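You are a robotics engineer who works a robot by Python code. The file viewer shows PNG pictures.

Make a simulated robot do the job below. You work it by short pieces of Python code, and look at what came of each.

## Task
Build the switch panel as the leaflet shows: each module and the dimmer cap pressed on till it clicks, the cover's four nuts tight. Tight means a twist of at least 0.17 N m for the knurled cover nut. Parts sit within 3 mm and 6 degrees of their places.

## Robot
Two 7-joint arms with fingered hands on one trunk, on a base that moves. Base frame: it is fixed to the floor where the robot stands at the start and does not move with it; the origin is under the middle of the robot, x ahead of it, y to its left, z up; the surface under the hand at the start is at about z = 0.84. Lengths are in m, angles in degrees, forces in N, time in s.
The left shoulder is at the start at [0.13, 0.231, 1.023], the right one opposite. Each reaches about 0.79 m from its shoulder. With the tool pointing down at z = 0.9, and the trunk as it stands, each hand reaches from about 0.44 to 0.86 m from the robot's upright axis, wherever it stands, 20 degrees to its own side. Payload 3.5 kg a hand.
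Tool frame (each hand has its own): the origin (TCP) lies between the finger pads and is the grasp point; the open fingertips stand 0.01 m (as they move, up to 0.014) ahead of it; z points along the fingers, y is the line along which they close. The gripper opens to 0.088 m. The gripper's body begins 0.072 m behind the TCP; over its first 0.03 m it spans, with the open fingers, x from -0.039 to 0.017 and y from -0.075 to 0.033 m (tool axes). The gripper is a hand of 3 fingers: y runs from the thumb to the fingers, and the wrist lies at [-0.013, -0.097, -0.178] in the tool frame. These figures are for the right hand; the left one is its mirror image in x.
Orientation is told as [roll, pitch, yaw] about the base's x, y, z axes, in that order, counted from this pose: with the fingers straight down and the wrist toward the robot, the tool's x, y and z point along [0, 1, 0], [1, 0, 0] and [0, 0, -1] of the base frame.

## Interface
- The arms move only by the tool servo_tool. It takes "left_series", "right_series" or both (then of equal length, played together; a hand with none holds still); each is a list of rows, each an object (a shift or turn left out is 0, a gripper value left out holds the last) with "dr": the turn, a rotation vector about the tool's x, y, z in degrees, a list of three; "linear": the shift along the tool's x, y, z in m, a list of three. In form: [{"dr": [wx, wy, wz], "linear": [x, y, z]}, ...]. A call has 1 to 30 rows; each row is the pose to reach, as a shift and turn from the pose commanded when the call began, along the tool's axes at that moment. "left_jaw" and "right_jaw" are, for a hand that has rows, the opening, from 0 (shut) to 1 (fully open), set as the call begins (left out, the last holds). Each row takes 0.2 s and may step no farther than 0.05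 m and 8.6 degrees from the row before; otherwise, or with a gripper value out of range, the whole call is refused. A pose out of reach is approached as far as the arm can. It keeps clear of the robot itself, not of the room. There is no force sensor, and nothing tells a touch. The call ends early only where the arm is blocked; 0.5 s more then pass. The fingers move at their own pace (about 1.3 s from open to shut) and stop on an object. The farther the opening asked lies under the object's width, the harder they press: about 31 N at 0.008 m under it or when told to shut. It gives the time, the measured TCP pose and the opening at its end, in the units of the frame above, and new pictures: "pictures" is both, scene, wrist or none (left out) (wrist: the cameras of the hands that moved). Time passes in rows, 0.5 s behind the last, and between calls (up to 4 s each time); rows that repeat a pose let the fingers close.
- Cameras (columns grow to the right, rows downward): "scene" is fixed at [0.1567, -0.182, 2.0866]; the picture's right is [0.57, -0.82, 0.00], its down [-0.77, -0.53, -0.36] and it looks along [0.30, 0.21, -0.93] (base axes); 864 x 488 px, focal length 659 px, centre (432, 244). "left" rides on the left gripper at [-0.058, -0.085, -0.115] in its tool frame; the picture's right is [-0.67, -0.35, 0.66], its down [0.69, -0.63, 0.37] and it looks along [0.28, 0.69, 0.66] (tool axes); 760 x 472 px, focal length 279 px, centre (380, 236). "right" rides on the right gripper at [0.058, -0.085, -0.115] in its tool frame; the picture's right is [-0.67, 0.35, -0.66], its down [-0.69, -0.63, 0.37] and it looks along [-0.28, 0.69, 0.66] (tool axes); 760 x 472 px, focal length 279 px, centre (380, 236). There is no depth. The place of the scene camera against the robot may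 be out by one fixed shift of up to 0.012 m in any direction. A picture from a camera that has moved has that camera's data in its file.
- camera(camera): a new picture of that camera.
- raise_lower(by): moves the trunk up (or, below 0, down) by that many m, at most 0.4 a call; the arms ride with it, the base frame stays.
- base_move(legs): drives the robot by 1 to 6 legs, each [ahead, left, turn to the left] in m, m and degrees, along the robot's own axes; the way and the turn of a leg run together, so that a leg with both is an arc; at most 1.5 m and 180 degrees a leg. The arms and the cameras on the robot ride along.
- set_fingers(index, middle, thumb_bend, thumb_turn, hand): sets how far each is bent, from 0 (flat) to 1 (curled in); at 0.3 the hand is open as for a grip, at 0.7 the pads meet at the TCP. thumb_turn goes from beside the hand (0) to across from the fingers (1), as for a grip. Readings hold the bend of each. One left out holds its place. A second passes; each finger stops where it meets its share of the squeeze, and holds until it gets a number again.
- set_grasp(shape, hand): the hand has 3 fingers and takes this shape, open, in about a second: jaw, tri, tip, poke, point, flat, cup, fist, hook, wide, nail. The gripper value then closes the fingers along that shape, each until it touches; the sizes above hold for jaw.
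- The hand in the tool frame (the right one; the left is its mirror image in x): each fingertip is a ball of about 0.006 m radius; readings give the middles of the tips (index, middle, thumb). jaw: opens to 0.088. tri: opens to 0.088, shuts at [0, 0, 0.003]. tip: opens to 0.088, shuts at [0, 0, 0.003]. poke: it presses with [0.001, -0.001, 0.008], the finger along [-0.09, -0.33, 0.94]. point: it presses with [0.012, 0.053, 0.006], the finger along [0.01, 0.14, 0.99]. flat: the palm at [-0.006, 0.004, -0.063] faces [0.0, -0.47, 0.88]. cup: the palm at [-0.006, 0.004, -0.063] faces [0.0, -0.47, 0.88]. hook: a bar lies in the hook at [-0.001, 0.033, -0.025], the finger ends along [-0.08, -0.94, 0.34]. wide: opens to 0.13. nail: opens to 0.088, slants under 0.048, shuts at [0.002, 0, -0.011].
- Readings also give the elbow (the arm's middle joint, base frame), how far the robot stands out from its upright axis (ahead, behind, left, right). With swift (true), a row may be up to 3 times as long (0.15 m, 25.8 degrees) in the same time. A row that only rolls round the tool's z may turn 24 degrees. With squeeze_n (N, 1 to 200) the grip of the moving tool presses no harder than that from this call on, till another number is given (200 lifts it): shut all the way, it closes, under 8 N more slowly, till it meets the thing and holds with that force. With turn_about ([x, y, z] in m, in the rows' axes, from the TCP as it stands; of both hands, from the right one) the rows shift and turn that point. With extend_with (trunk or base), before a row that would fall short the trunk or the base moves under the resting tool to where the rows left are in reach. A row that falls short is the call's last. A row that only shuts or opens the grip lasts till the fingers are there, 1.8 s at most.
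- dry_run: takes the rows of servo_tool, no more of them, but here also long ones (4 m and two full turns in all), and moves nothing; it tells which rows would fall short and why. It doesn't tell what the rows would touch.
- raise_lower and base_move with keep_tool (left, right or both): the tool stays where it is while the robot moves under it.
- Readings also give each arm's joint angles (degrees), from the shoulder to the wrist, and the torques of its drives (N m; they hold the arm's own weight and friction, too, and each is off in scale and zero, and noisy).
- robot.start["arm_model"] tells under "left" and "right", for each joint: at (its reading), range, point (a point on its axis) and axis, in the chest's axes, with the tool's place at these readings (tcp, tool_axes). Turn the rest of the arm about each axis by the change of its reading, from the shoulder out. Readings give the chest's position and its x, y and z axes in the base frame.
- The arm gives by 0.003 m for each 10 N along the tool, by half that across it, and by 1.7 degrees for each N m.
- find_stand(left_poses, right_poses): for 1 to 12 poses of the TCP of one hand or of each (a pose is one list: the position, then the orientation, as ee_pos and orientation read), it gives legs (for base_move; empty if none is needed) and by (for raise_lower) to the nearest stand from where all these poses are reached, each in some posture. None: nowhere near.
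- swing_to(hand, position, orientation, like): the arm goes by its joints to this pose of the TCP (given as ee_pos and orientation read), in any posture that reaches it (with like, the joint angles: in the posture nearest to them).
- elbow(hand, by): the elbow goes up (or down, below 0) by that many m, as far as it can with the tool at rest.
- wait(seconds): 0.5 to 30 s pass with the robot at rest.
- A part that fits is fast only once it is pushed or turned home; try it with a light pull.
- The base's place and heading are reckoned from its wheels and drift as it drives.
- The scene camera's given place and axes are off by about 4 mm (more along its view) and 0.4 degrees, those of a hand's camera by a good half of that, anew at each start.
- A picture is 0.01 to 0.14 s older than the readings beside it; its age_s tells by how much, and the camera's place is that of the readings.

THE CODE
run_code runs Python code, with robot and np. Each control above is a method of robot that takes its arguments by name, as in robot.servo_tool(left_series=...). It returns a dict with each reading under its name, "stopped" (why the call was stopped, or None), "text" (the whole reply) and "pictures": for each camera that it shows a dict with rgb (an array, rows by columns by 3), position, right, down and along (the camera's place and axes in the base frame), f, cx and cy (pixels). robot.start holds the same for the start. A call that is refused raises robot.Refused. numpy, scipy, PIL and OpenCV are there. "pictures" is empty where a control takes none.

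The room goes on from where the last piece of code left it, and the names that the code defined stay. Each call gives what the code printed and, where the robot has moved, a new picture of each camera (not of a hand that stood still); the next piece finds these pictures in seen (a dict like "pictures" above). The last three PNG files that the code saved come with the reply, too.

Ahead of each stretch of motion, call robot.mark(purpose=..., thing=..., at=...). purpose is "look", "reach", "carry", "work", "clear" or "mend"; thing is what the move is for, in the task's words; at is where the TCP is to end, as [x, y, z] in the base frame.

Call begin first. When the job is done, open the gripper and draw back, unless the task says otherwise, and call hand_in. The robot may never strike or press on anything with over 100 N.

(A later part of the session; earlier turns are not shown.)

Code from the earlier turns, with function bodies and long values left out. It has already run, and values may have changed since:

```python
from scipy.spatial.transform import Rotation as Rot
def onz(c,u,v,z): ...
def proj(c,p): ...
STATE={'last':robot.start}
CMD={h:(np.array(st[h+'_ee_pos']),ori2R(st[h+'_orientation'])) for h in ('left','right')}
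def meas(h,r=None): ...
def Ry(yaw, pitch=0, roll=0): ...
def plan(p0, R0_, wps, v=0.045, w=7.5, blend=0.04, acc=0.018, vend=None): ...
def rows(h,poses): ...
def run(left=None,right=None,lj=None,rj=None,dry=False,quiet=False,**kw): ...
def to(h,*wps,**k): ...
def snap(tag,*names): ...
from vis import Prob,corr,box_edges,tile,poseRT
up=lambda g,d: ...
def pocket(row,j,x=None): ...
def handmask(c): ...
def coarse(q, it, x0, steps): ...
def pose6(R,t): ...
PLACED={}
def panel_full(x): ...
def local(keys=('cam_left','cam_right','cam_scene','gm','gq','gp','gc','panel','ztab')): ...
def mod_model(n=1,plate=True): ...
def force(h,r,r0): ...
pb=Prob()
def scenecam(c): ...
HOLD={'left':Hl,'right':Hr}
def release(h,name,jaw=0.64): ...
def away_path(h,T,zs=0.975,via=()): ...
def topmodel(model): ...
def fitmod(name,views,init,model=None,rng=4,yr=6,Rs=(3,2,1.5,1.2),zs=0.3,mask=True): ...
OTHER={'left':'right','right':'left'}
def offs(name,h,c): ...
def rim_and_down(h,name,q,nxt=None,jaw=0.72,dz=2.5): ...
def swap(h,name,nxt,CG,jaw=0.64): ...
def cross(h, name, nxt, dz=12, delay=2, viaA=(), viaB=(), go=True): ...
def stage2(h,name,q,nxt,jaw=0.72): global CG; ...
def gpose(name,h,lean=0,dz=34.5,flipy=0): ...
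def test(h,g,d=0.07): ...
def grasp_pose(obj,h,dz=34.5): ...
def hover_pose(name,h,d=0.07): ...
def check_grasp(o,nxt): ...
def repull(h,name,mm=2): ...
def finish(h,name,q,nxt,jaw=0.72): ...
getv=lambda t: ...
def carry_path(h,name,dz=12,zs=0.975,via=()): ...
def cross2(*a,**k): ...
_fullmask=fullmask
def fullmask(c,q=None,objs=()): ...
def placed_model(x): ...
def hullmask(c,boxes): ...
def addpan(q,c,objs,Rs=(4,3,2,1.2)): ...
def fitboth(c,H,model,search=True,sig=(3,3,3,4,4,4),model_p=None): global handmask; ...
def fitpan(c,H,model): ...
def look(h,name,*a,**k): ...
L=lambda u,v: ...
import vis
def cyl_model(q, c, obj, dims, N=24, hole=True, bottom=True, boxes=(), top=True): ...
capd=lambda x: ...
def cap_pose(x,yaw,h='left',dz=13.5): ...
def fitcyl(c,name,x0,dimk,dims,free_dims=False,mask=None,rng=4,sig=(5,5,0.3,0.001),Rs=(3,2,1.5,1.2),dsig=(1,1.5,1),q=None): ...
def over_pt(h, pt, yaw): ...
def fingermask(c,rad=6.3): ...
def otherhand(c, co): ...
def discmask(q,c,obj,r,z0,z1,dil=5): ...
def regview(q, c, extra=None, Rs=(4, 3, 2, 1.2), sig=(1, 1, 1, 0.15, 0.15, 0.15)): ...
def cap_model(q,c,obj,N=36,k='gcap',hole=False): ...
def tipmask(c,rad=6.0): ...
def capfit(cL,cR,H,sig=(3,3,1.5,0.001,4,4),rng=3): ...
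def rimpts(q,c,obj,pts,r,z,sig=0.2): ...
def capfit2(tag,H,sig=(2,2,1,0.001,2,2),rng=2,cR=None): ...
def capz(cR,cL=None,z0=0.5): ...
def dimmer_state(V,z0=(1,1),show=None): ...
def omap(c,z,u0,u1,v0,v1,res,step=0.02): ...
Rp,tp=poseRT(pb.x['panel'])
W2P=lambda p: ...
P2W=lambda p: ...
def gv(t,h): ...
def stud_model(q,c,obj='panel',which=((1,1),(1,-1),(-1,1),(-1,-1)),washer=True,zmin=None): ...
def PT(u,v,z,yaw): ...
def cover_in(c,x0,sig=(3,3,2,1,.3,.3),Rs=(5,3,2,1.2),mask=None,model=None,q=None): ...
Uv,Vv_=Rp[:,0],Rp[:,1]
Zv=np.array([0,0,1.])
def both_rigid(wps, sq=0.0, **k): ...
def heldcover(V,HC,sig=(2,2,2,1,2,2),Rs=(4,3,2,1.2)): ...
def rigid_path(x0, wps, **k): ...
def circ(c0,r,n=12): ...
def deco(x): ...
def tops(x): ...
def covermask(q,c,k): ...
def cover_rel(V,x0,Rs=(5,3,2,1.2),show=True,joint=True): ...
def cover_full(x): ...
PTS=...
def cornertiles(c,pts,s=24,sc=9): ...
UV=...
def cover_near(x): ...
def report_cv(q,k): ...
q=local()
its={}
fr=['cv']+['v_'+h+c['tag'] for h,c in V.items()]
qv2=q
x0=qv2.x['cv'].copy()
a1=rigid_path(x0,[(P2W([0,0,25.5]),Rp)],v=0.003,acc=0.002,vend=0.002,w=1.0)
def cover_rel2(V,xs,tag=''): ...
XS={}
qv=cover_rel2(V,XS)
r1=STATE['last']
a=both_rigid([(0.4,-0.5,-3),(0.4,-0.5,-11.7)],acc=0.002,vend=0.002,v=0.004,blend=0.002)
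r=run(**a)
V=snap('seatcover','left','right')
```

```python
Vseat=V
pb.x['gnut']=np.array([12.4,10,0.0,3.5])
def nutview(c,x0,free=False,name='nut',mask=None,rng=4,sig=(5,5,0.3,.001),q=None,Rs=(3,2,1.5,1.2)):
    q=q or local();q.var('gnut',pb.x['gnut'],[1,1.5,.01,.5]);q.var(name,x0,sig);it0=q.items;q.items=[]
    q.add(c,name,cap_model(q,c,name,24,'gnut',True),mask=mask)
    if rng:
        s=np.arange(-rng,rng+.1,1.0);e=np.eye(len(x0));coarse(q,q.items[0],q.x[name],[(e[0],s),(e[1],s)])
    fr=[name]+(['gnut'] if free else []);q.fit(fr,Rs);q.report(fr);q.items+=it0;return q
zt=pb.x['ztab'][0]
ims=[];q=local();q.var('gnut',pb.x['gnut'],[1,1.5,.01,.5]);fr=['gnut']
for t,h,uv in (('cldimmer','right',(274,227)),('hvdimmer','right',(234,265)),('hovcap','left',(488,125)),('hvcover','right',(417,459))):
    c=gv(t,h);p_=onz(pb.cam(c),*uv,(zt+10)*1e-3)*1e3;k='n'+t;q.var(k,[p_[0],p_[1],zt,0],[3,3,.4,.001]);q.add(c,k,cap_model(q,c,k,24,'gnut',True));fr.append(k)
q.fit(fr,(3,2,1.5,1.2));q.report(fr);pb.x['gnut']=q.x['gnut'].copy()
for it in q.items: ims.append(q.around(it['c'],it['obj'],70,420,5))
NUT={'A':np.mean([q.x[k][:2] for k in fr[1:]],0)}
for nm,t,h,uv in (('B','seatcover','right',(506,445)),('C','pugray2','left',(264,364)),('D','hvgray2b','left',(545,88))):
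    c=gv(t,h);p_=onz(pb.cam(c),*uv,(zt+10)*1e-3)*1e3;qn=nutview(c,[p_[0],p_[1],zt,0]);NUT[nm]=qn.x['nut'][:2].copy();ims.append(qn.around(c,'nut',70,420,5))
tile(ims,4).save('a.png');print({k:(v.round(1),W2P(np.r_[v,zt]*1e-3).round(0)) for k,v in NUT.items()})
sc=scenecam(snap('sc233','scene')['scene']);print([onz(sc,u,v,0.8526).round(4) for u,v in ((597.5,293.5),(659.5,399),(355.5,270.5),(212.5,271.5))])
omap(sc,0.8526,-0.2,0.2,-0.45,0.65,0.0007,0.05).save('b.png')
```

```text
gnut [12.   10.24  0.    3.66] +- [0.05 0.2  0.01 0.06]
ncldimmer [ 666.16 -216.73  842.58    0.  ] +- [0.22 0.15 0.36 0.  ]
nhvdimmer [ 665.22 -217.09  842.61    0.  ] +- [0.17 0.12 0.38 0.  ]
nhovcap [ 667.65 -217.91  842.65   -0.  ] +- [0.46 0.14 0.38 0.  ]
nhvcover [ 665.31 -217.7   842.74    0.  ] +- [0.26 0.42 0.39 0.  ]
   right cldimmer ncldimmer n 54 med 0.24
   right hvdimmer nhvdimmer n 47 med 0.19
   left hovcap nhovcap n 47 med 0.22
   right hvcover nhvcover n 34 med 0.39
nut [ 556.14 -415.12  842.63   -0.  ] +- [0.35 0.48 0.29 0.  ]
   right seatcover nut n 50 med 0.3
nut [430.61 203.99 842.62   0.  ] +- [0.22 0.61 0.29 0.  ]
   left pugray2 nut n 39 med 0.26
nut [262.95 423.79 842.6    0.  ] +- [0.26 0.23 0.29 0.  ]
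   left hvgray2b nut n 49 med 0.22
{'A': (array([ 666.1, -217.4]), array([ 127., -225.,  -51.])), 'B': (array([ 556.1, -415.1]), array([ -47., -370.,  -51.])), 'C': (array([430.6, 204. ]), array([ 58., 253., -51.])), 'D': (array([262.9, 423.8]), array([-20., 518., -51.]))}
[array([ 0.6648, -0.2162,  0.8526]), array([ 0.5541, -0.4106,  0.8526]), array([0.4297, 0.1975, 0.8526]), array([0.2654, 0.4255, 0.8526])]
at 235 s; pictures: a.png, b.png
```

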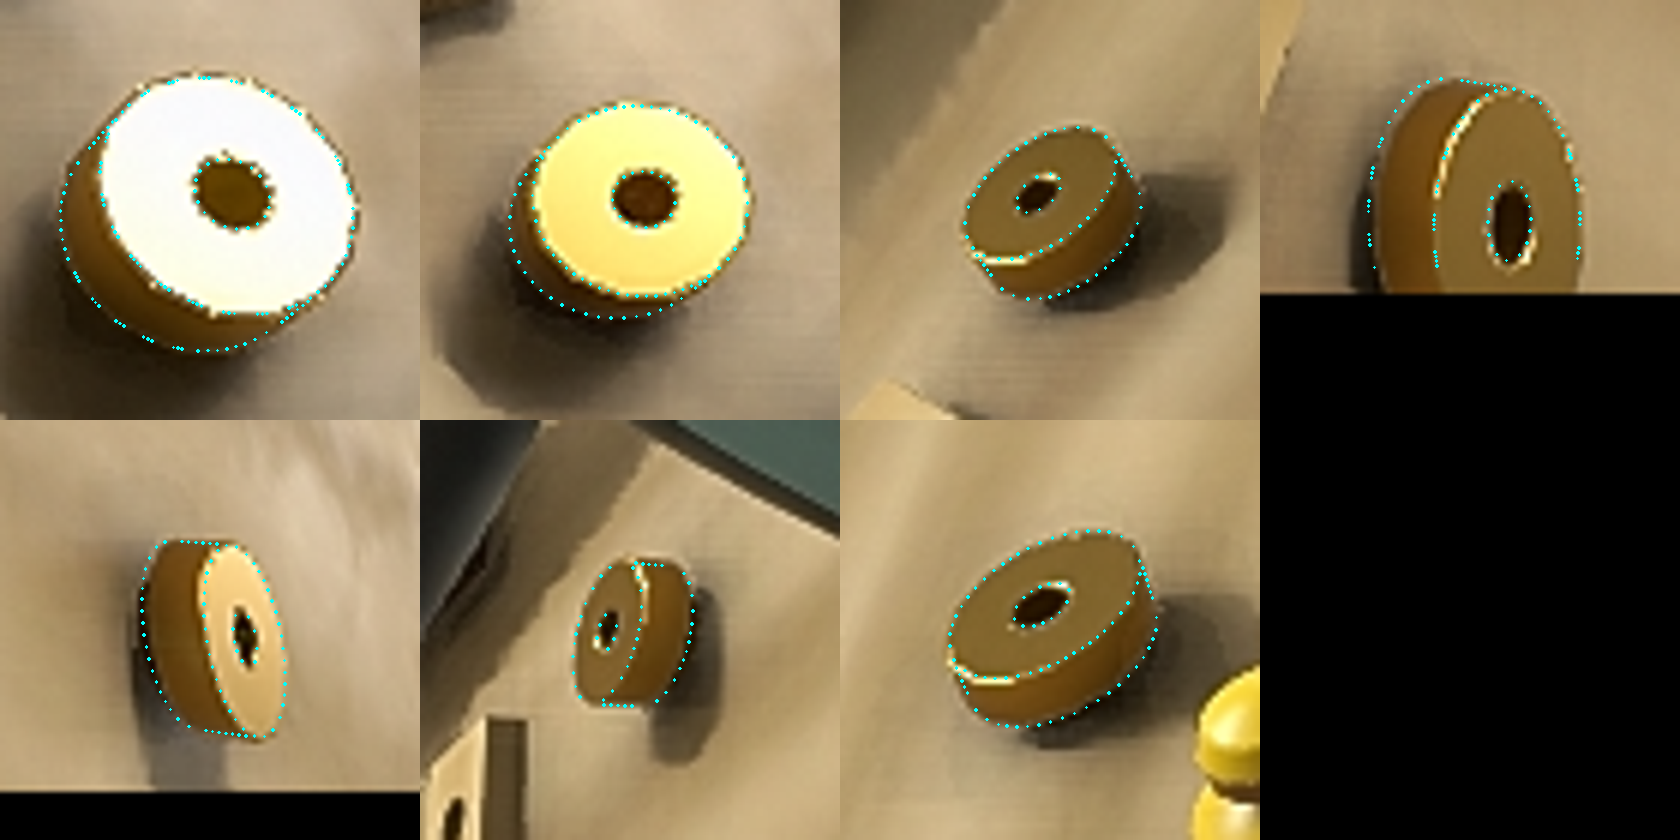

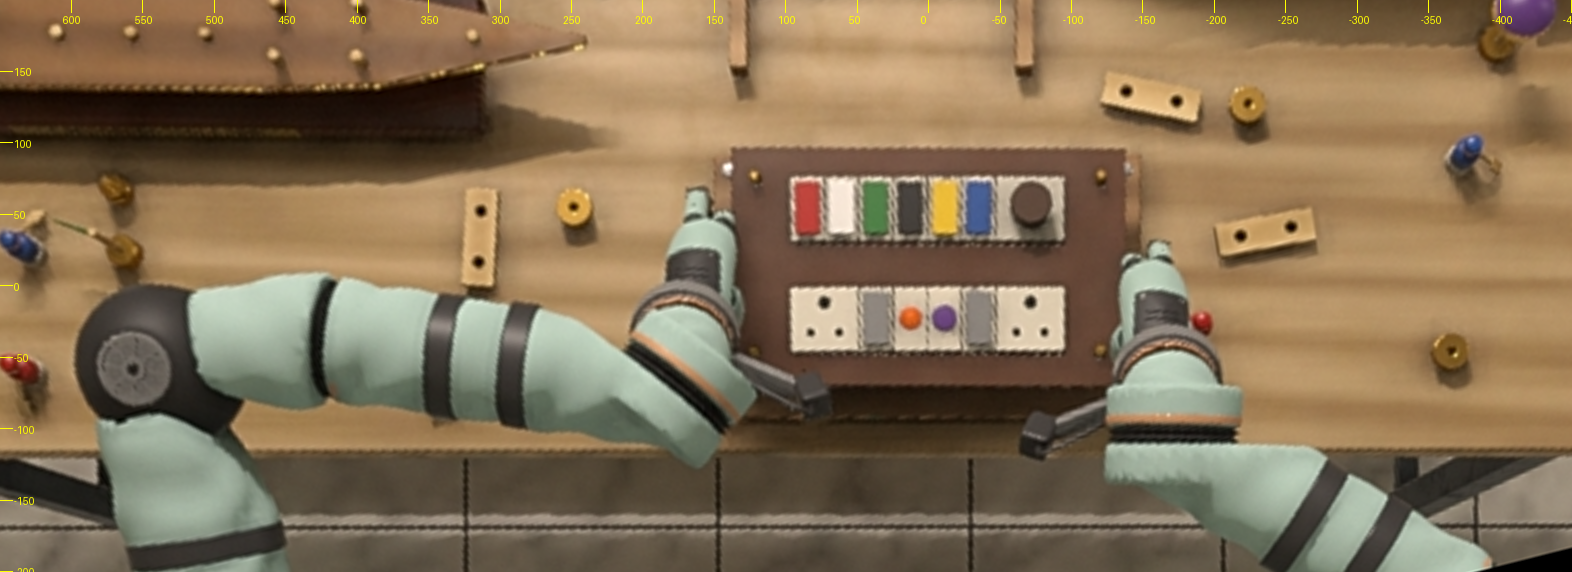

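```python
NUT['C']=np.array([430.2,201.0]);NUT['B']=np.array([555.5,-413.5])
STUD={k:P2W([su*57.9,sv*115.8,7.0]) for k,(su,sv) in dict(FL=(1,1),NL=(-1,1),FR=(1,-1),NR=(-1,-1)).items()}
def sweep(h,k,y0,dy,n,via=()):
    p=STUD[k]+[0,0,0.011];tr=[up(CMD[h],0.06)]+list(via)+[(p+[0,0,0.04],Ry(y0,0,0))]+[(p,Ry(y0+dy*i,0,0)) for i in range(n)]
    t=robot.dry_run(**{h+'_series':rows(h,tr)})['text'].split('\n');print(h,k,'rows from',len(tr)-n+1,'yaw',y0,'step',dy,':',' | '.join(l[:330] for l in t if 'fingertips' not in l))
for h,ks in (('right',('NR','FR')),('left',('FL','NL'))):
    for k in ks:
        sweep(h,k,20,10,20);sweep(h,k,20,-10,22)
```

```text
right NR rows from 3 yaw 20 step 10 : right hand would fall short: row 15, 16, 17, 18, 19, 20, 21, 22 (row 15: joint 5 at its end (1 is at the shoulder); short by 0.0 m and 10.0 degrees; another posture of the arm reaches the last pose; with extend_with the robot looks for a place from which the rows are in reach)
right NR rows from 3 yaw 20 step -10 : right hand would fall short: row 12, 13, 14, 15, 16, 17, 18, 19, 20, 21, 22, 23, 24 (row 12: joint 3, 7 at its end (1 is at the shoulder); short by 0.003 m and 5.0 degrees; another posture of the arm reaches the last pose; with extend_with the robot looks for a place from which the rows are in reach)
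right FR rows from 3 yaw 20 step 10 : right hand would fall short: row 15, 16, 17, 18, 19, 20, 21, 22 (row 15: joint 5 at its end (1 is at the shoulder); short by 0.001 m and 8.0 degrees; another posture of the arm reaches the last pose; with extend_with the robot looks for a place from which the rows are in reach)
right FR rows from 3 yaw 20 step -10 : right hand would fall short: row 14, 15, 16, 17, 18, 19, 20, 21, 22, 23, 24 (row 14: joint 3, 7 at its end (1 is at the shoulder); short by 0.002 m and 3.0 degrees; another posture of the arm reaches the last pose; with extend_with the robot looks for a place from which the rows are in reach)
left FL rows from 3 yaw 20 step 10 : left hand would fall short: row 11, 12, 13, 14, 15, 16, 17, 18, 19, 20, 21, 22 (row 11: the arm would meet the robot's body; short by 0.001 m and 8.0 degrees; no clear posture reaches the last pose from here; it does with the base 0.1 m ahead and 0.0 to the left; it does with the tool turned by [15.0, -26.0, 0.0] degrees about t
left FL rows from 3 yaw 20 step -10 : left hand would fall short: row 18, 19, 20, 21, 22, 23, 24 (row 18: the arm is stretched; short by 0.002 m and 6.0 degrees; no clear posture reaches the last pose from here; it does with the base 0.1 m ahead and 0.0 to the left; it does with the tool turned by [-5.0, -30.0, 0.0] degrees about the base axes; with extend_with the 
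left NL rows from 3 yaw 20 step 10 : left hand would fall short: row 11, 12, 13, 14, 15, 16, 17, 18, 19, 20, 21, 22 (row 11: joint 5, 7 at its end (1 is at the shoulder); short by 0.001 m and 9.0 degrees; another posture of the arm reaches the last pose; with extend_with the robot looks for a place from which the rows are in reach)
left NL rows from 3 yaw 20 step -10 : left hand would fall short: row 19, 20, 21, 22, 23, 24 (row 19: joint 5 at its end (1 is at the shoulder); short by 0.0 m and 9.0 degrees; another posture of the arm reaches the last pose; with extend_with the robot looks for a place from which the rows are in reach)
at 238 s; pictures: scene
```

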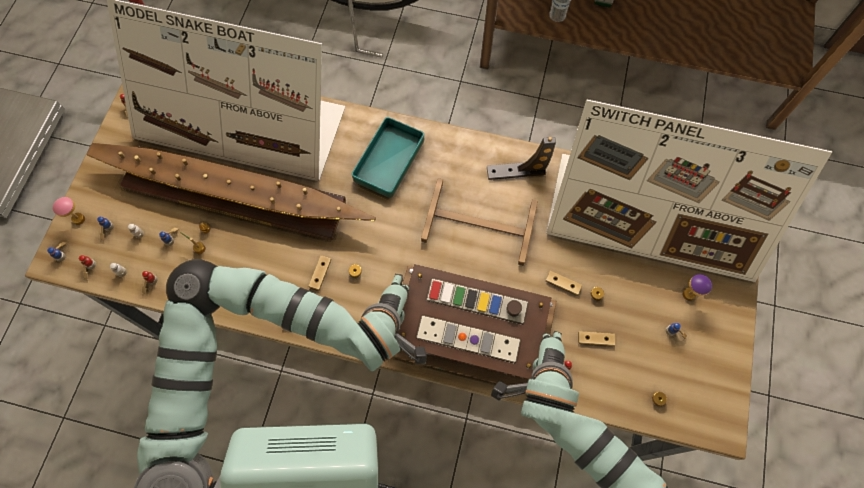

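```python
def nut_pose(xy,yrel,h,dz=10.3):
    R=Ry(21+yrel,0,0);c=np.array([xy[0],xy[1],pb.x['ztab'][0]+dz])*1e-3
    return c+R[:,0]*(0.0006 if h=='right' else -0.0005)+R[:,1]*0.0003,R
WIN={'FL':(45,-55),'NR':(32,-68),'NL':(65,-32),'FR':(58,-35)}
JOB={'left':('C','FL'),'right':('B','NR')}
a={}
for h,s in (('left',1),('right',-1)):
    g=nut_pose(NUT[JOB[h][0]],WIN[JOB[h][1]][0],h);p,R=CMD[h];H_=up(g,0.045)
    out=p+s*Vv_*0.010+Zv*0.001
    a[h]=plan(p,R,[(out,R)],acc=0.004,vend=0.006)+plan(out,R,[(out+Zv*0.035+s*Vv_*0.005,None),(H_[0]+Zv*0.03,H_[1]),H_],v=0.04,acc=0.012,vend=0.01,blend=0.025,w=7)
print({h:len(v) for h,v in a.items()});rr=run(**a,dry=True)
if 'every row' in rr['text']:
    robot.mark(purpose='reach',thing='cover nut',at=a['left'][-1][0].tolist())
    r=run(**a)
    V=snap('hvnut1','left','right');ims=[]
    for h in V:
        qn=nutview(V[h],np.r_[NUT[JOB[h][0]],zt,0],mask=handmask(V[h]),rng=6);NUT[JOB[h][0]]=qn.x['nut'][:2].copy();ims.append(qn.around(V[h],'nut',90,630,5))
    tile(ims).save('a.png')
```

```text
{'left': 14, 'right': 14}
14 rows; every row is in reach
left fingertips at the last pose, as now bent (base frame): [[0.453, 0.238, 0.894], [0.443, 0.251, 0.895], [0.411, 0.16, 0.898]]
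right fingertips at the last pose, as now bent (base frame): [[0.568, -0.389, 0.894], [0.579, -0.397, 0.894], [0.539, -0.436, 0.895]]
left t 243.8 pos [0.4302 0.2019 0.8971] ori [0.1, 0.2, 66.1] w 0.0879 err mm [-0.6  0.8 -0.8] q [125.7, 48.9, -92.3, 99.1, 119.3, -120.1, 160.9]
right t 243.8 pos [ 0.5558 -0.4134  0.8969] ori [0.3, 0.0, 53.0] w 0.043 err mm [ 0.6 -0.5 -1. ] q [88.1, 118.2, -78.4, 92.4, 154.3, -64.3, -30.5]
left joints allow a turn about the tool's z of: [170.0, -40.0]
right joints allow a turn about the tool's z of: [130.0, -10.0]
nut [427.58 198.85 842.84   0.  ] +- [0.08 0.18 0.29 0.  ]
   left hvnut1 nut n 47 med 0.33
nut [ 556.05 -412.14  842.52   -0.  ] +- [0.18 0.09 0.28 0.  ]
   right hvnut1 nut n 48 med 0.2
at 244 s; pictures: scene, right, left, a.png
```

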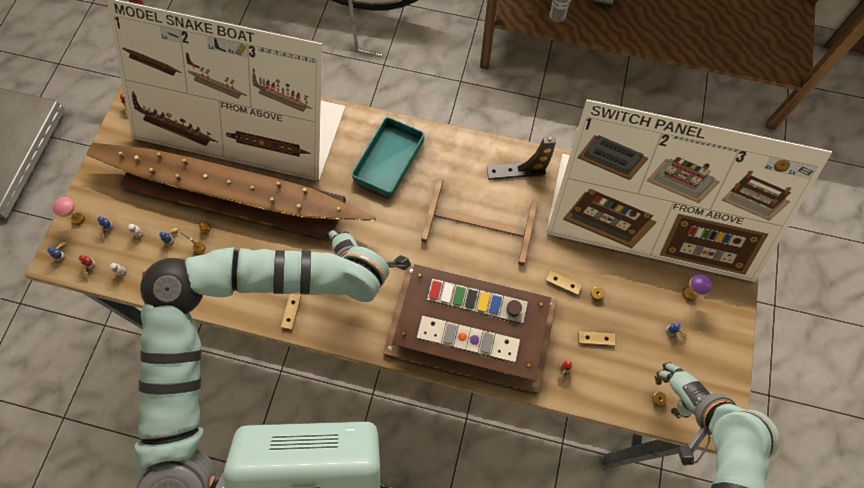

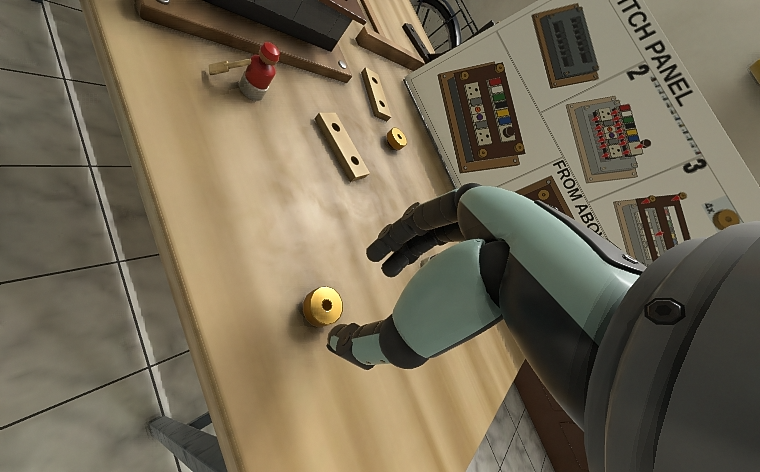

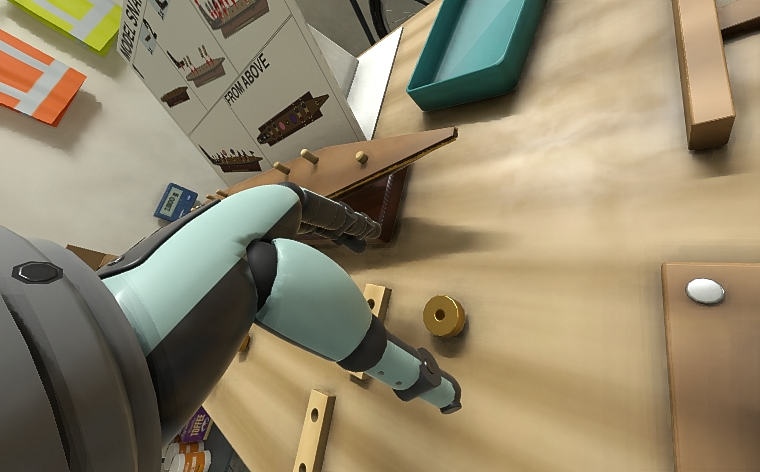

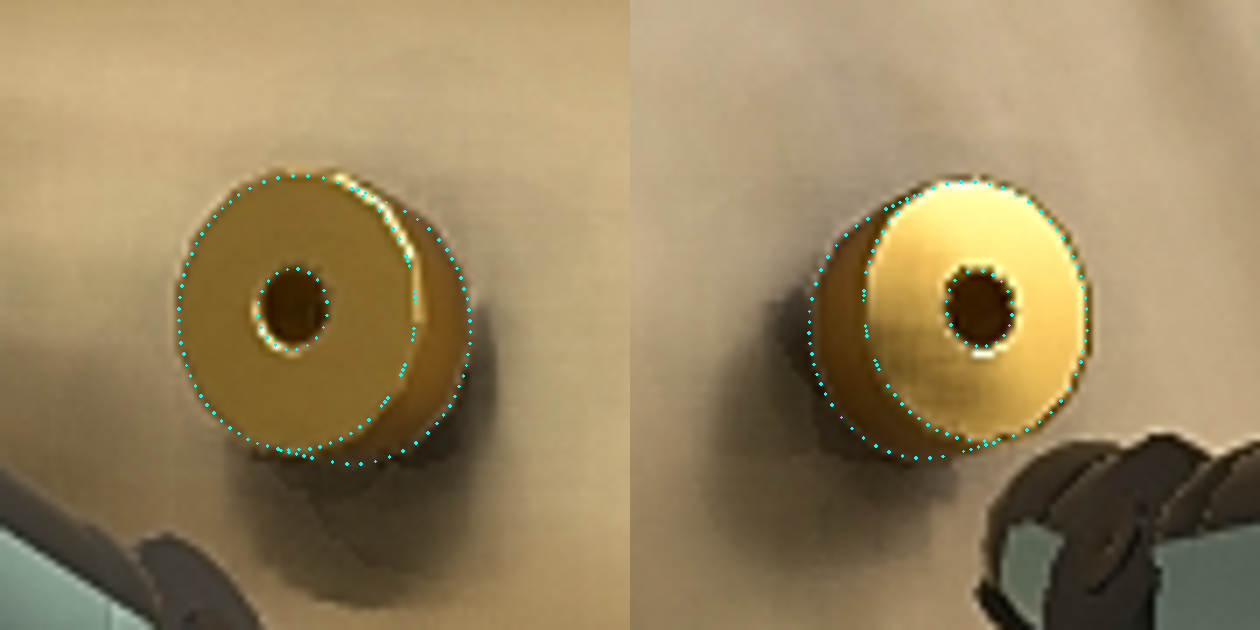

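```python
def goto_meas(h,g,c=None):
    # commanded pose that brings the measured TCP to g
    p,R=c['tcp'] if c is not None else meas(h)
    return CMD[h][0]+(g[0]-p),g[1]
def pick_nuts(JOB,V,tag,sq=13):
    a={}
    for h in JOB:
        g=nut_pose(NUT[JOB[h][0]],WIN[JOB[h][1]][0],h);T=goto_meas(h,g,V[h]);a[h]=to(h,up(T,0.02),T,v=0.02,acc=0.008,vend=0.005,blend=0.01);a[h[0]+'j']=0.43
    robot.mark(purpose='reach',thing='cover nut',at=g[0].tolist())
    r=run(**a);V=snap('gr'+tag,*JOB);ims=[];a={};ok=True
    for h in JOB:
        c=V[h];qn=nutview(c,np.r_[NUT[JOB[h][0]],zt,0],mask=tipmask(c),rng=2,sig=(3,3,.6,.001));ims.append(qn.around(c,'nut',110,550,5))
        g=nut_pose(qn.x['nut'][:2],WIN[JOB[h][1]][0],h);dv=g[0]-c['tcp'][0];dv[2]+=(qn.x['nut'][2]-zt)*1e-3;print(h,'to go (tool mm)',(c['tcp'][1].T@dv*1e3).round(1));ok&=np.linalg.norm(dv)<0.004
        a[h]=[(CMD[h][0]+(dv if np.linalg.norm(dv)>0.0008 else 0),CMD[h][1])]*6;a[h[0]+'j']=0;NUT[JOB[h][0]]=qn.x['nut'][:2].copy()
    if ok:
        r=run(**a,squeeze_n=sq);V=snap('cl'+tag,*JOB)
        for h in JOB:
            c=V[h];qn=nutview(c,np.r_[NUT[JOB[h][0]],zt,0,0,0],mask=tipmask(c),rng=3,sig=(3,3,.6,.001,1.5,1.5));ims.append(qn.around(c,'nut',110,550,5))
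            R,t=poseRT(qn.x['nut']);p,Rt=c['tcp'];HOLD[h]=(Rt.T@R,Rt.T@(t-p));print(h,'H',(HOLD[h][1]*1e3).round(1),'tips',(c['tips']*1e3).round(1).tolist())
    tile(ims).save('a.png');return V,ok
V,ok=pick_nuts(JOB,V,'nut1')
```

```text
left t 245.4 pos [0.4287 0.1982 0.8541] ori [0.1, 0.2, 66.1] w 0.0339 err mm [ 0.2 -0.2  0.7] q [121.4, 47.3, -93.9, 100.8, 113.7, -116.8, 163.1]
right t 245.4 pos [ 0.5543 -0.4114  0.854 ] ori [0.3, 0.0, 53.0] w 0.0379 err mm [-1.2 -0.  -0.2] q [84.9, 116.9, -82.6, 94.3, 154.1, -55.6, -37.5]
left joints allow a turn about the tool's z of: [180.0, -40.0]
right joints allow a turn about the tool's z of: [130.0, -10.0]
nut [427.79 199.94 842.92   0.  ] +- [0.09 0.42 0.52 0.  ]
   left grnut1 nut n 41 med 0.29
left to go (tool mm) [0.3 1.3 0.7]
nut [ 555.73 -411.95  843.4    -0.  ] +- [0.34 0.14 0.42 0.  ]
   right grnut1 nut n 43 med 0.27
right to go (tool mm) [-0.5  0.8 -0.1]
left t 247.1 pos [0.4291 0.1992 0.8534] ori [0.1, 0.2, 66.1] w 0.0173 err mm [ 0.3 -0.4  0.7] q [121.3, 47.5, -93.9, 100.7, 113.5, -116.7, 162.9]
right t 247.1 pos [ 0.5561 -0.4101  0.8531] ori [0.3, 0.0, 53.0] w 0.0174 err mm [-0.3  1.  -1.3] q [84.9, 116.7, -82.5, 94.1, 154.1, -55.6, -37.4]
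left joints allow a turn about the tool's z of: [180.0, -40.0]
right joints allow a turn about the tool's z of: [130.0, -10.0]
nut [429.31 200.91 842.52   0.    -0.45  -0.55] +- [0.17 0.47 0.53 0.   0.91 0.92]
   left clnut1 nut n 32 med 0.27
left H [-0.   1.6 10.9] tips [[-4.8, 15.4, 4.4], [10.3, 12.3, 2.5], [0.0, -16.4, 2.1]]
nut [ 557.31 -411.19  842.75    0.     -0.15    0.03] +- [0.49 0.27 0.55 0.   1.21 1.13]
   right clnut1 nut n 22 med 0.17
right H [-1.6  0.2 10.7] tips [[5.1, 14.0, 2.3], [-9.0, 14.5, 4.2], [1.2, -16.1, 1.4]]
at 247 s; pictures: scene, right, left, a.png
```

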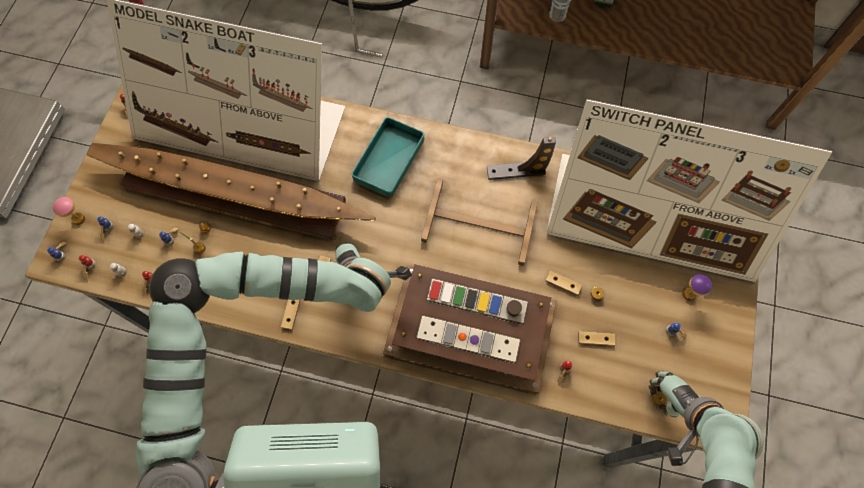

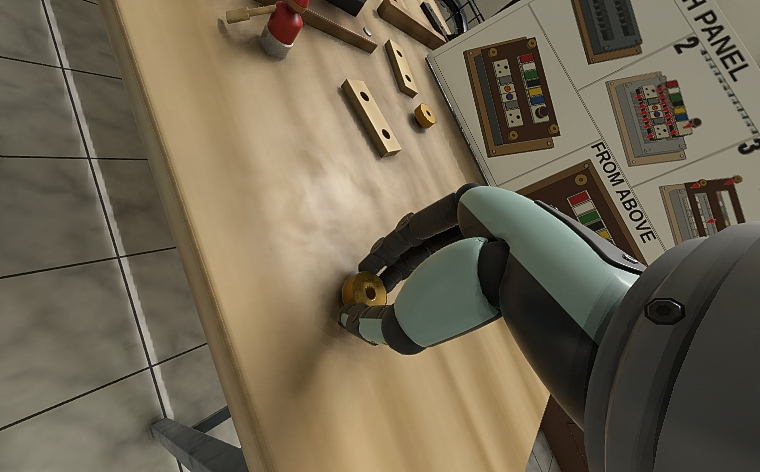

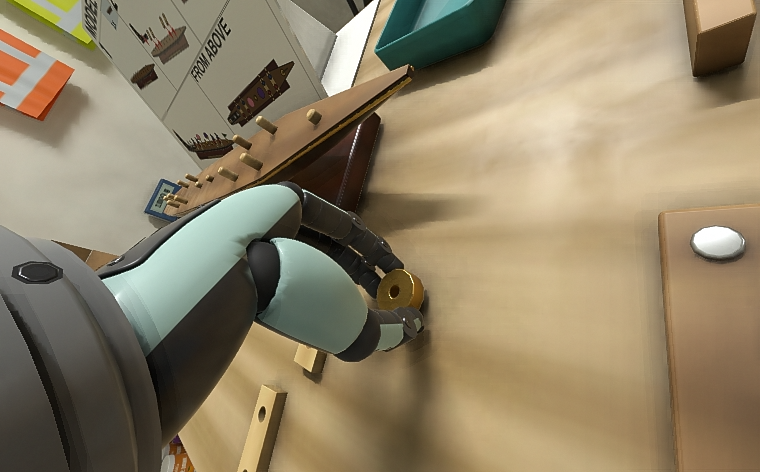

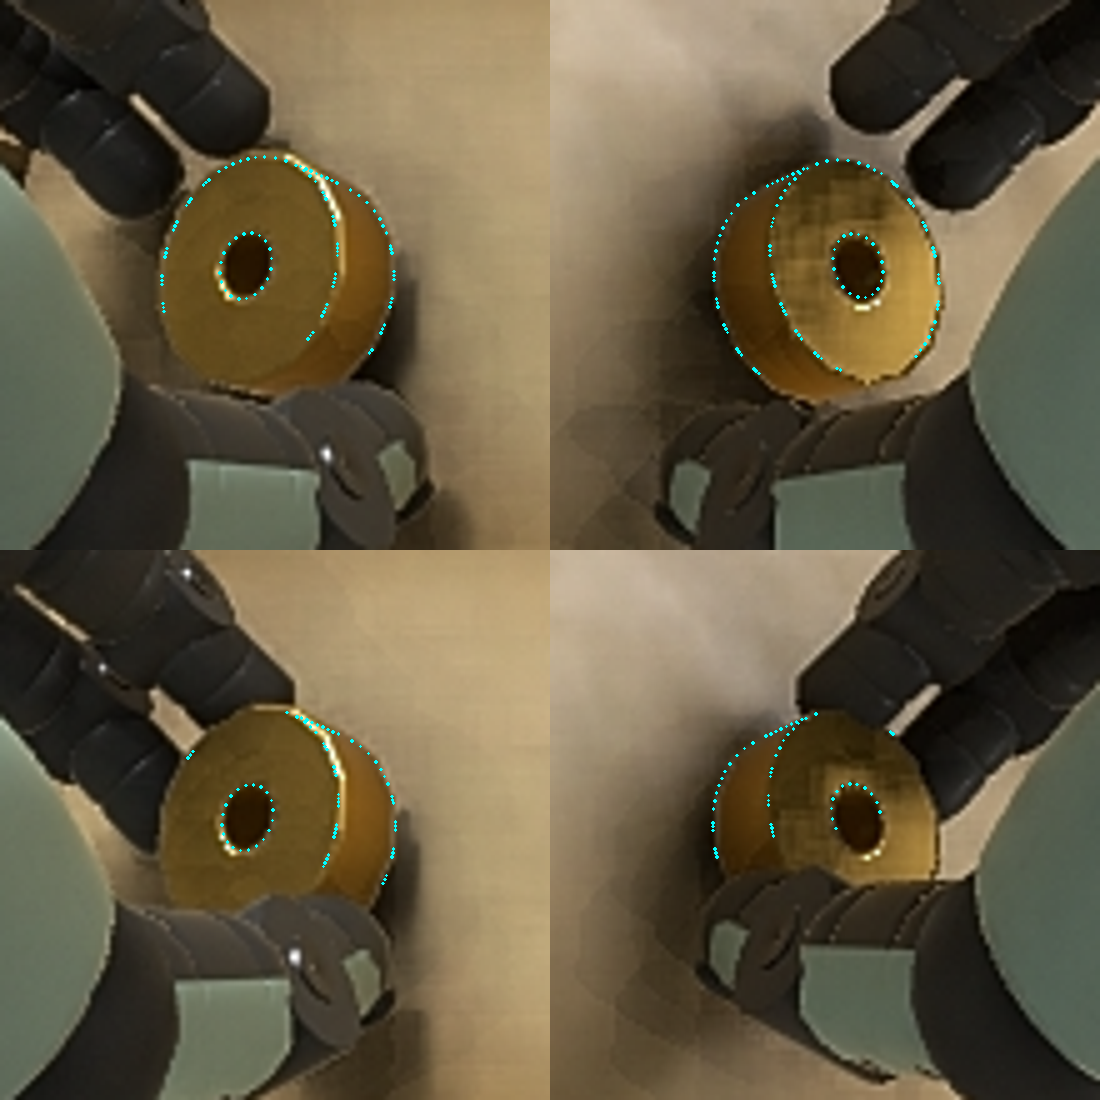

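```python
def carry_nuts(JOB,clear=9,via={}):
    a={}
    for h in JOB:
        k=JOB[h][1];R=Ry(21+WIN[k][0],0,0);H=HOLD[h][1]*[1,0.5,1]
        T=(STUD[k]+[0,0,(11.7+clear)*1e-3]-R@H,R);p0=CMD[h][0];off=CMD[h][0]-meas(h)[0]
        a[h]=to(h,(np.r_[p0[:2],0.95],None),*via.get(h,()),(np.r_[T[0][:2],0.955],R),T,v=0.04,acc=0.012,vend=0.007,blend=0.03,w=7)
    rr=run(**a,dry=True)
    if 'every row' not in rr['text']: return None
    robot.mark(purpose='carry',thing='cover nut',at=(T[0]-[0,0,0.02]).tolist())
    return run(**a)
r=carry_nuts(JOB);print(r['left_fingertips'],r['right_fingertips'])
V=snap('hovnut1','left','right')
```

```text
14 rows; every row is in reach
left fingertips at the last pose, as now bent (base frame): [[0.49, 0.087, 0.928], [0.476, 0.091, 0.929], [0.473, 0.061, 0.93]]
right fingertips at the last pose, as now bent (base frame): [[0.458, -0.167, 0.928], [0.469, -0.176, 0.927], [0.443, -0.193, 0.929]]
left t 250.3 pos [0.4798 0.0756 0.9321] ori [0.1, -0.2, 66.1] w 0.0155 err mm [ 0.6  0.4 -0.1] q [132.3, 24.5, -92.0, 73.7, 128.8, -124.8, 161.8]
right t 250.3 pos [ 0.4528 -0.1816  0.9303] ori [0.3, 0.0, 53.0] w 0.0162 err mm [-0.3 -0.7 -1.7] q [90.8, 106.0, -56.8, 130.0, 116.6, -64.2, 37.4]
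left joints allow a turn about the tool's z of: [180.0, -20.0]
right joints allow a turn about the tool's z of: [80.0, -70.0]
[[-0.0049, 0.0146, 0.0022], [0.009, 0.0111, 0.003], [0.0, -0.0164, 0.0021]] [[0.0051, 0.014, 0.0023], [-0.009, 0.0145, 0.0042], [-0.0003, -0.0146, 0.0034]]
at 250 s; pictures: scene, right, left
```

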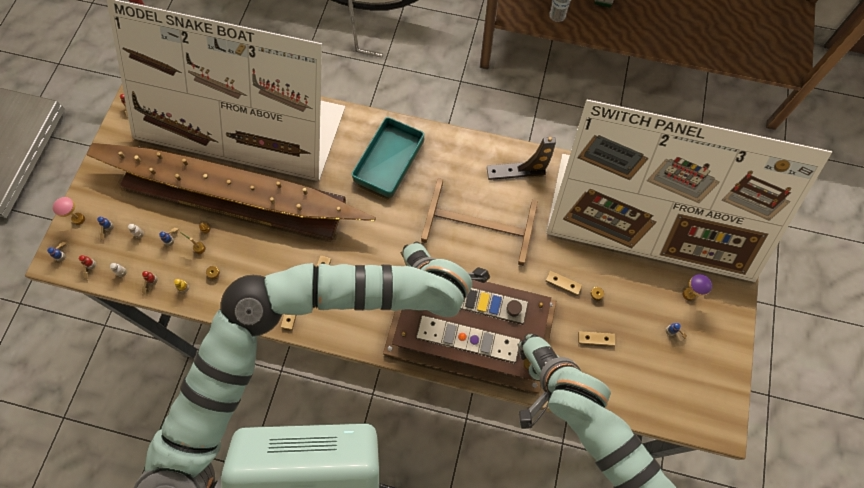

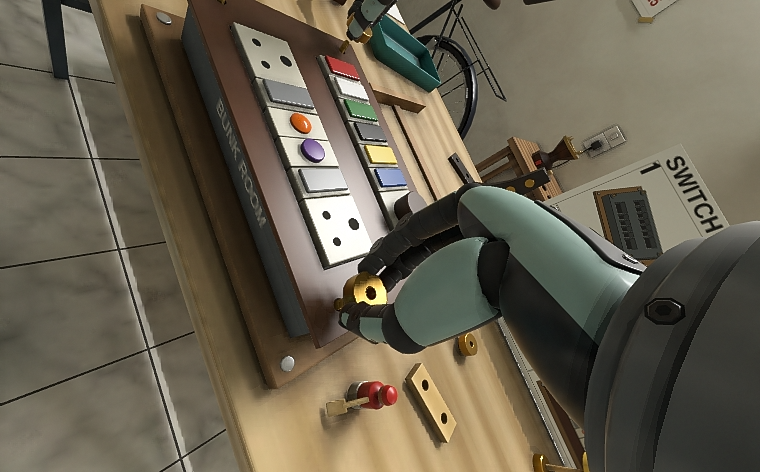

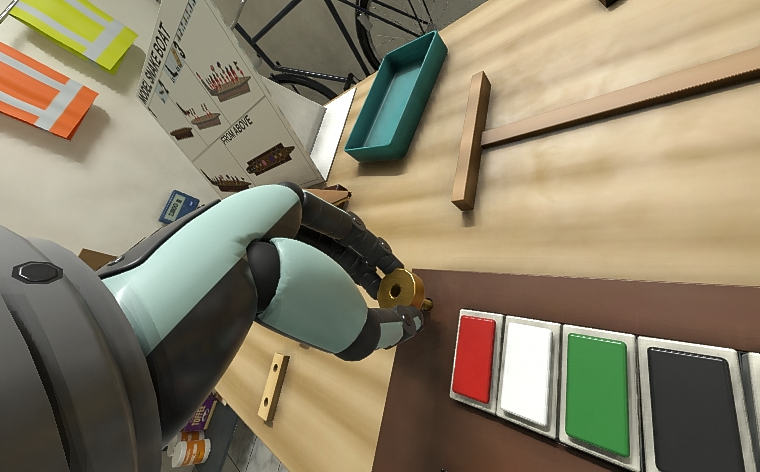

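```python
pb.x['cv']=np.r_[P2W([-0.3,0.3,7.1])*1e3,21.0]
def tops2(x):
    E=list(deco(x)[0]);B=list(panel_full(x)[1])
    for (row,j),n in PLACED.items():
        c0=pocket(row,j,x)+[0,0,-x['gm'][2]];e,_,_=mod_model(n)(x);E+=[np.array(e[i])+c0 for i in (12,13,14,15,16,17,18,19)][4:]
    cp=pocket(1,6,x);B.append(((cp[0]-15,cp[0]+15),(cp[1]-15,cp[1]+15),(12,29)))
    return E,B,None
def cover_rim(x):
    hu,hv=x['gc'][:2];E=[]
    for p,q_ in (((-hu,-hv),(hu,-hv)),((-hu,hv),(hu,hv)),((-hu,-hv),(-hu,hv)),((hu,-hv),(hu,hv))):
        p,q_=np.r_[p,0.],np.r_[q_,0.];E+=[(p+(q_-p)*i/3,p+(q_-p)*(i+1)/3) for i in range(3)]
    cp=pocket(1,6,x);return E,[((cp[0]-15,cp[0]+15),(cp[1]-15,cp[1]+15),(5,22))],None
e_=mod_model(1)(pb.x)[0];print([np.round(e_[i],1).tolist() for i in range(12,len(e_))])
SG=dict(FL=(1,1),NL=(-1,1),FR=(1,-1),NR=(-1,-1))
def lq():
    q=local()
    for k in ('gh','gst','gsk','gcap','gnut'): q.x[k]=pb.x[k].copy()
    q.var('cv',pb.x['cv'],[.5,.5,.15,.2]);return q
def reg2(q,c,ex,quiet=False):
    kv='v_'+c['name']+c['tag'];q.var(kv,np.zeros(6),(1,1,1,.15,.15,.15));m=_fullmask(c)|handmask(c)|ex;it=q.items;q.items=[]
    q.add(c,'panel',tops2,mask=m);q.add(c,'cv',cover_rim,mask=m,w=0.6);q.fit([kv,'cv'],(4,2.5,1.5,1.2))
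    if not quiet: q.report([kv])
    out=q.items;q.items=it;return out
def toolin(q,c):
    cc=q.cam(c);c0_=pb.cam(c);Rd=vis.camM(cc)@vis.camM(c0_).T;p,Rt=c['tcp'];return cc['position']+Rd@(p-c0_['position']),Rd@Rt
def nutfit(h,c,k,held=True,zsig=0.7,z0=None,tag='',others=(),quiet=False):
    q=lq();p,Rt=c['tcp'];H=HOLD[h];x0=pose6(Rt@H[0],p+Rt@H[1]);x0[3]=21;x0[4:]=0
    if z0 is not None: x0[:3]=STUD[k]*1e3+[0,0,z0]
    q.var('nut',x0,[3,3,zsig,.001,2,2]);ex=discmask(q,c,'nut',14,-10,10)
    for co in others: ex|=otherhand(c,co)
    its=reg2(q,c,ex,quiet);p2,Rt2=toolin(q,c);q.items=[]
    if z0 is None:
        x0[:3]=(p2+Rt2@H[1])*1e3;q.var('nut',x0,[3,3,zsig,.001,2,2])
    else: q.var('nut',x0,[.35,.35,zsig,.001,1,1])
    q.add(c,'nut',cap_model(q,c,'nut',24,'gnut',True),mask=tipmask(c));e=np.eye(6);s=np.arange(-2,2.1,.67)
    if z0 is None: coarse(q,q.items[0],x0,[(e[0],s),(e[1],s)])
    else: coarse(q,q.items[0],x0,[(e[2],np.arange(-4,4.1,.5))])
    tips=p2+c['tips']@Rt2.T
    if held:
        def ftip(x):
            R,t=poseRT(x['nut']);T_=(tips-t)@R*1e3;r_=np.hypot(T_[:,0],T_[:,1]);return (r_-r_.mean())/0.8
        q.extra.append(ftip)
    q.fit(['nut'],(2.5,1.5,1.2));q.extra=[]
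    if not quiet: q.report(['nut'])
    R,t=poseRT(q.x['nut']);d=Rp.T@(t-STUD[k])*1e3;Hn=(Rt2.T@R,Rt2.T@(t-p2))
    print(h,k,'nut vs stud',d.round(2),'tilt',np.degrees(Rp.T@R[:,2])[:2].round(1),'H',(Hn[1]*1e3).round(1),'tip r',np.hypot(*((tips-t)@R*1e3)[:,:2].T).round(1),'tip z',((tips-t)@R*1e3)[:,2].round(1),'TCP vs stud',(Rp.T@(p2-STUD[k])*1e3).round(1))
    q.add(c,'panel',stud_model(q,c,which=(SG[k],),washer=False,zmin=7.2),mask=discmask(q,c,'nut',12.3,0,10,1)|tipmask(c))
    q.items+=its;return q,d,Hn,(p2,Rt2)
def shownuts(Q,size=130,out=780):
    tile([q.draw(c,(int(u)-size//2,int(v)-size//2,int(u)+size//2,int(v)+size//2),out/size) for q,c in Q for u,v in [(420,305) if c['name']=='left' else (342,295)]]).save('a.png')
RES={h:nutfit(h,V[h],JOB[h][1],others=[V[OTHER[h]]]) for h in V};shownuts([(RES[h][0],V[h]) for h in V])
q=RES['right'][0];q.var('nutL',RES['left'][0].x['nut']);q.items=[];q.add(V['right'],'nutL',cap_model(q,V['right'],'nutL',24,'gnut'));q.add(V['right'],'panel',stud_model(q,V['right'],which=(SG['FL'],),washer=False,zmin=7.2));q.draw(V['right'],(325,10,385,70),12).save('b.png')
```

```text
[[[-24.3, -10.8, 26.1], [-24.3, 10.8, 26.1]], [[24.3, -10.8, 26.1], [24.3, 10.8, 26.1]], [[-20.8, -10.8, 35.8], [20.8, -10.8, 35.8]], [[-20.8, 10.8, 35.8], [20.8, 10.8, 35.8]], [[-20.8, -10.8, 35.8], [-20.8, 10.8, 35.8]], [[20.8, -10.8, 35.8], [20.8, 10.8, 35.8]], [[-20.8, -10.8, 26.1], [-20.8, 10.8, 26.1]], [[20.8, -10.8, 26.1], [20.8, 10.8, 26.1]], [[-20.8, -10.8, 26.1], [-20.8, -10.8, 35.8]], [[-20.8, 10.8, 26.1], [-20.8, 10.8, 35.8]], [[20.8, -10.8, 26.1], [20.8, -10.8, 35.8]], [[20.8, 10.8, 26.1], [20.8, 10.8, 35.8]]]
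v_lefthovnut1 [ 0.72  0.91  2.34  0.01 -0.13 -0.08] +- [0.46 0.3  0.4  0.1  0.11 0.1 ]
   left hovnut1 panel n 138 med 0.15
   left hovnut1 cv n 62 med 0.14
nut [479.97  77.11 920.26  21.     0.03  -0.56] +- [0.22 0.45 0.47 0.   0.97 1.27]
   left hovnut1 nut n 31 med 0.36
left FL nut vs stud [ 0.8   0.93 19.66] tilt [-0.6 -0. ] H [-1.1  0.5  9.9] tip r [14.7 14.6 16.9] tip z [7.6 6.9 7.8] TCP vs stud [-0.3  1.3 29.5]
v_righthovnut1 [ 0.51 -2.04  1.36 -0.03  0.03  0.12] +- [0.2  0.3  0.3  0.09 0.05 0.02]
   right hovnut1 panel n 353 med 0.21
   right hovnut1 cv n 150 med 0.08
nut [ 455.61 -181.21  919.93   21.     -0.41    0.07] +- [0.4  0.24 0.46 0.   1.07 1.02]
   right hovnut1 nut n 21 med 0.18
right NR nut vs stud [ 1.28  0.1  19.33] tilt [0.1 0.4] H [-2.2  0.6 10.9] tip r [15.2 15.4 15.4] tip z [8.8 6.7 7.5] TCP vs stud [-0.4  1.6 30.3]
at 250 s; pictures: a.png, b.png
```

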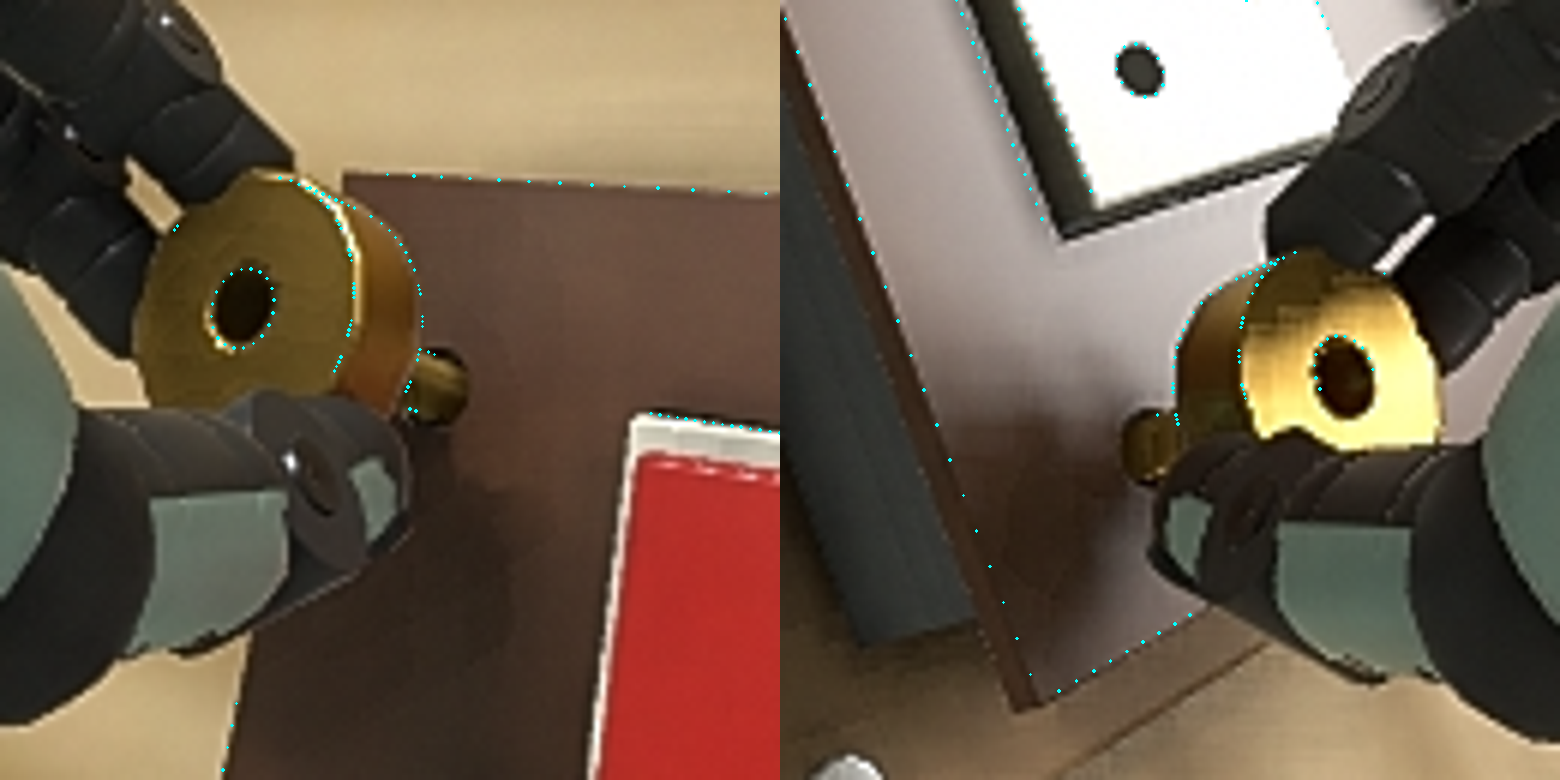

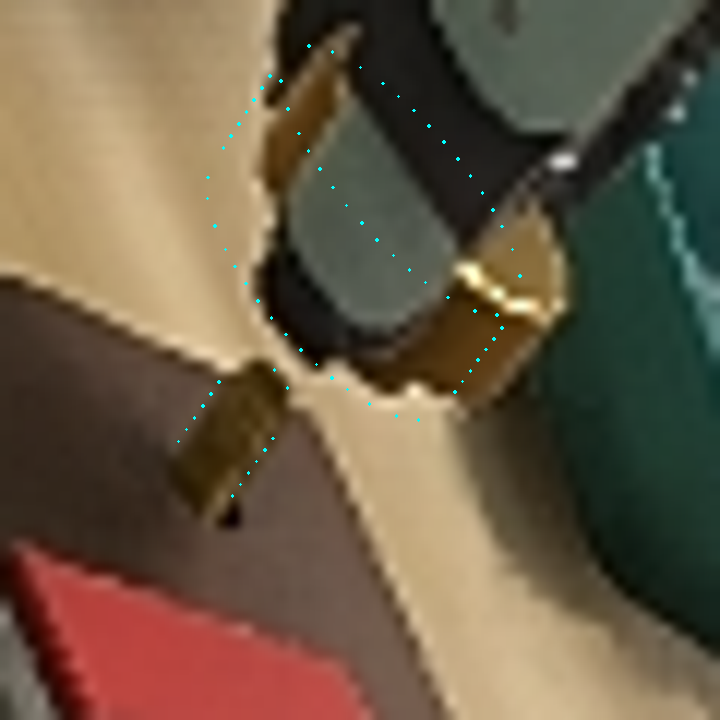

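```python
def tops2(x):
    E=list(deco(x)[0]);B=list(panel_full(x)[1])
    for (row,j),n in PLACED.items():
        c0=pocket(row,j,x)+[0,0,-x['gm'][2]];e,_,_=mod_model(n)(x);E+=[np.array(e[i])+c0 for i in [16,17]+([14] if (row,j+1) not in PLACED else [])+([15] if (row,j-1) not in PLACED else [])]
        if row==1 and n==1:
            a,b=x['grk'][:2];z=x['grk'][2];p=pocket(row,j,x)
            E+=[(p+[-a,s*b,z],p+[a,s*b,z]) for s in (-1,1)]
    cp=pocket(1,6,x);B.append(((cp[0]-15,cp[0]+15),(cp[1]-15,cp[1]+15),(12,29)))
    return E,B,None
pb.x['grk']=np.array([15,8.3,15.0])
def lq():
    q=local()
    for k in ('gh','gst','gsk','gcap','gnut','grk'): q.x[k]=pb.x[k].copy()
    q.var('cv',pb.x['cv'],[.5,.5,.15,.2]);return q
RES={h:nutfit(h,V[h],JOB[h][1],others=[V[OTHER[h]]]) for h in V}
tile([RES['left'][0].draw(V['left'],(360,240,700,472),2.6),RES['right'][0].draw(V['right'],(150,10,470,380),2.4)]).save('a.png')
q=RES['right'][0];print(W2P(q.x['cv'][:3]*1e-3),q.x['cv'][3],W2P(RES['left'][0].x['cv'][:3]*1e-3),RES['left'][0].x['cv'][3])
q.var('nutL',RES['left'][0].x['nut']);q.items=[];q.add(V['right'],'nutL',cap_model(q,V['right'],'nutL',24,'gnut'));q.add(V['right'],'panel',stud_model(q,V['right'],which=(SG['FL'],),washer=False,zmin=7.2));q.draw(V['right'],(325,10,385,70),12).save('b.png')
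```

```text
v_lefthovnut1 [ 1.46  0.66  1.58  0.01 -0.23  0.04] +- [0.24 0.28 0.14 0.09 0.09 0.09]
   left hovnut1 panel n 316 med 0.25
   left hovnut1 cv n 63 med 0.19
nut [480.48  76.36 920.55  21.    -0.02  -1.13] +- [0.2  0.45 0.47 0.   0.95 1.21]
   left hovnut1 nut n 32 med 0.41
left FL nut vs stud [ 1.01  0.05 19.95] tilt [-1.1  0. ] H [-1.2  0.5  9.9] tip r [14.7 14.7 16.9] tip z [7.4 7.  7.9] TCP vs stud [-0.2  0.5 29.8]
v_righthovnut1 [ 1.14 -2.75  0.5  -0.31 -0.12  0.15] +- [0.18 0.25 0.25 0.07 0.05 0.02]
   right hovnut1 panel n 415 med 0.23
   right hovnut1 cv n 147 med 0.08
nut [ 455.09 -181.67  920.77   21.     -0.52    0.22] +- [0.4  0.24 0.47 0.   1.09 1.02]
   right hovnut1 nut n 21 med 0.22
right NR nut vs stud [ 0.63 -0.15 20.17] tilt [0.2 0.5] H [-2.2  0.6 10.9] tip r [15.2 15.4 15.4] tip z [8.7 6.7 7.5] TCP vs stud [-1.   1.4 31.1]
[ 0.3957 -0.1856  7.1507] 20.760881019859927 [-0.9217 -0.3372  7.0391] 20.879183349250024
at 250 s; pictures: a.png, b.png
```

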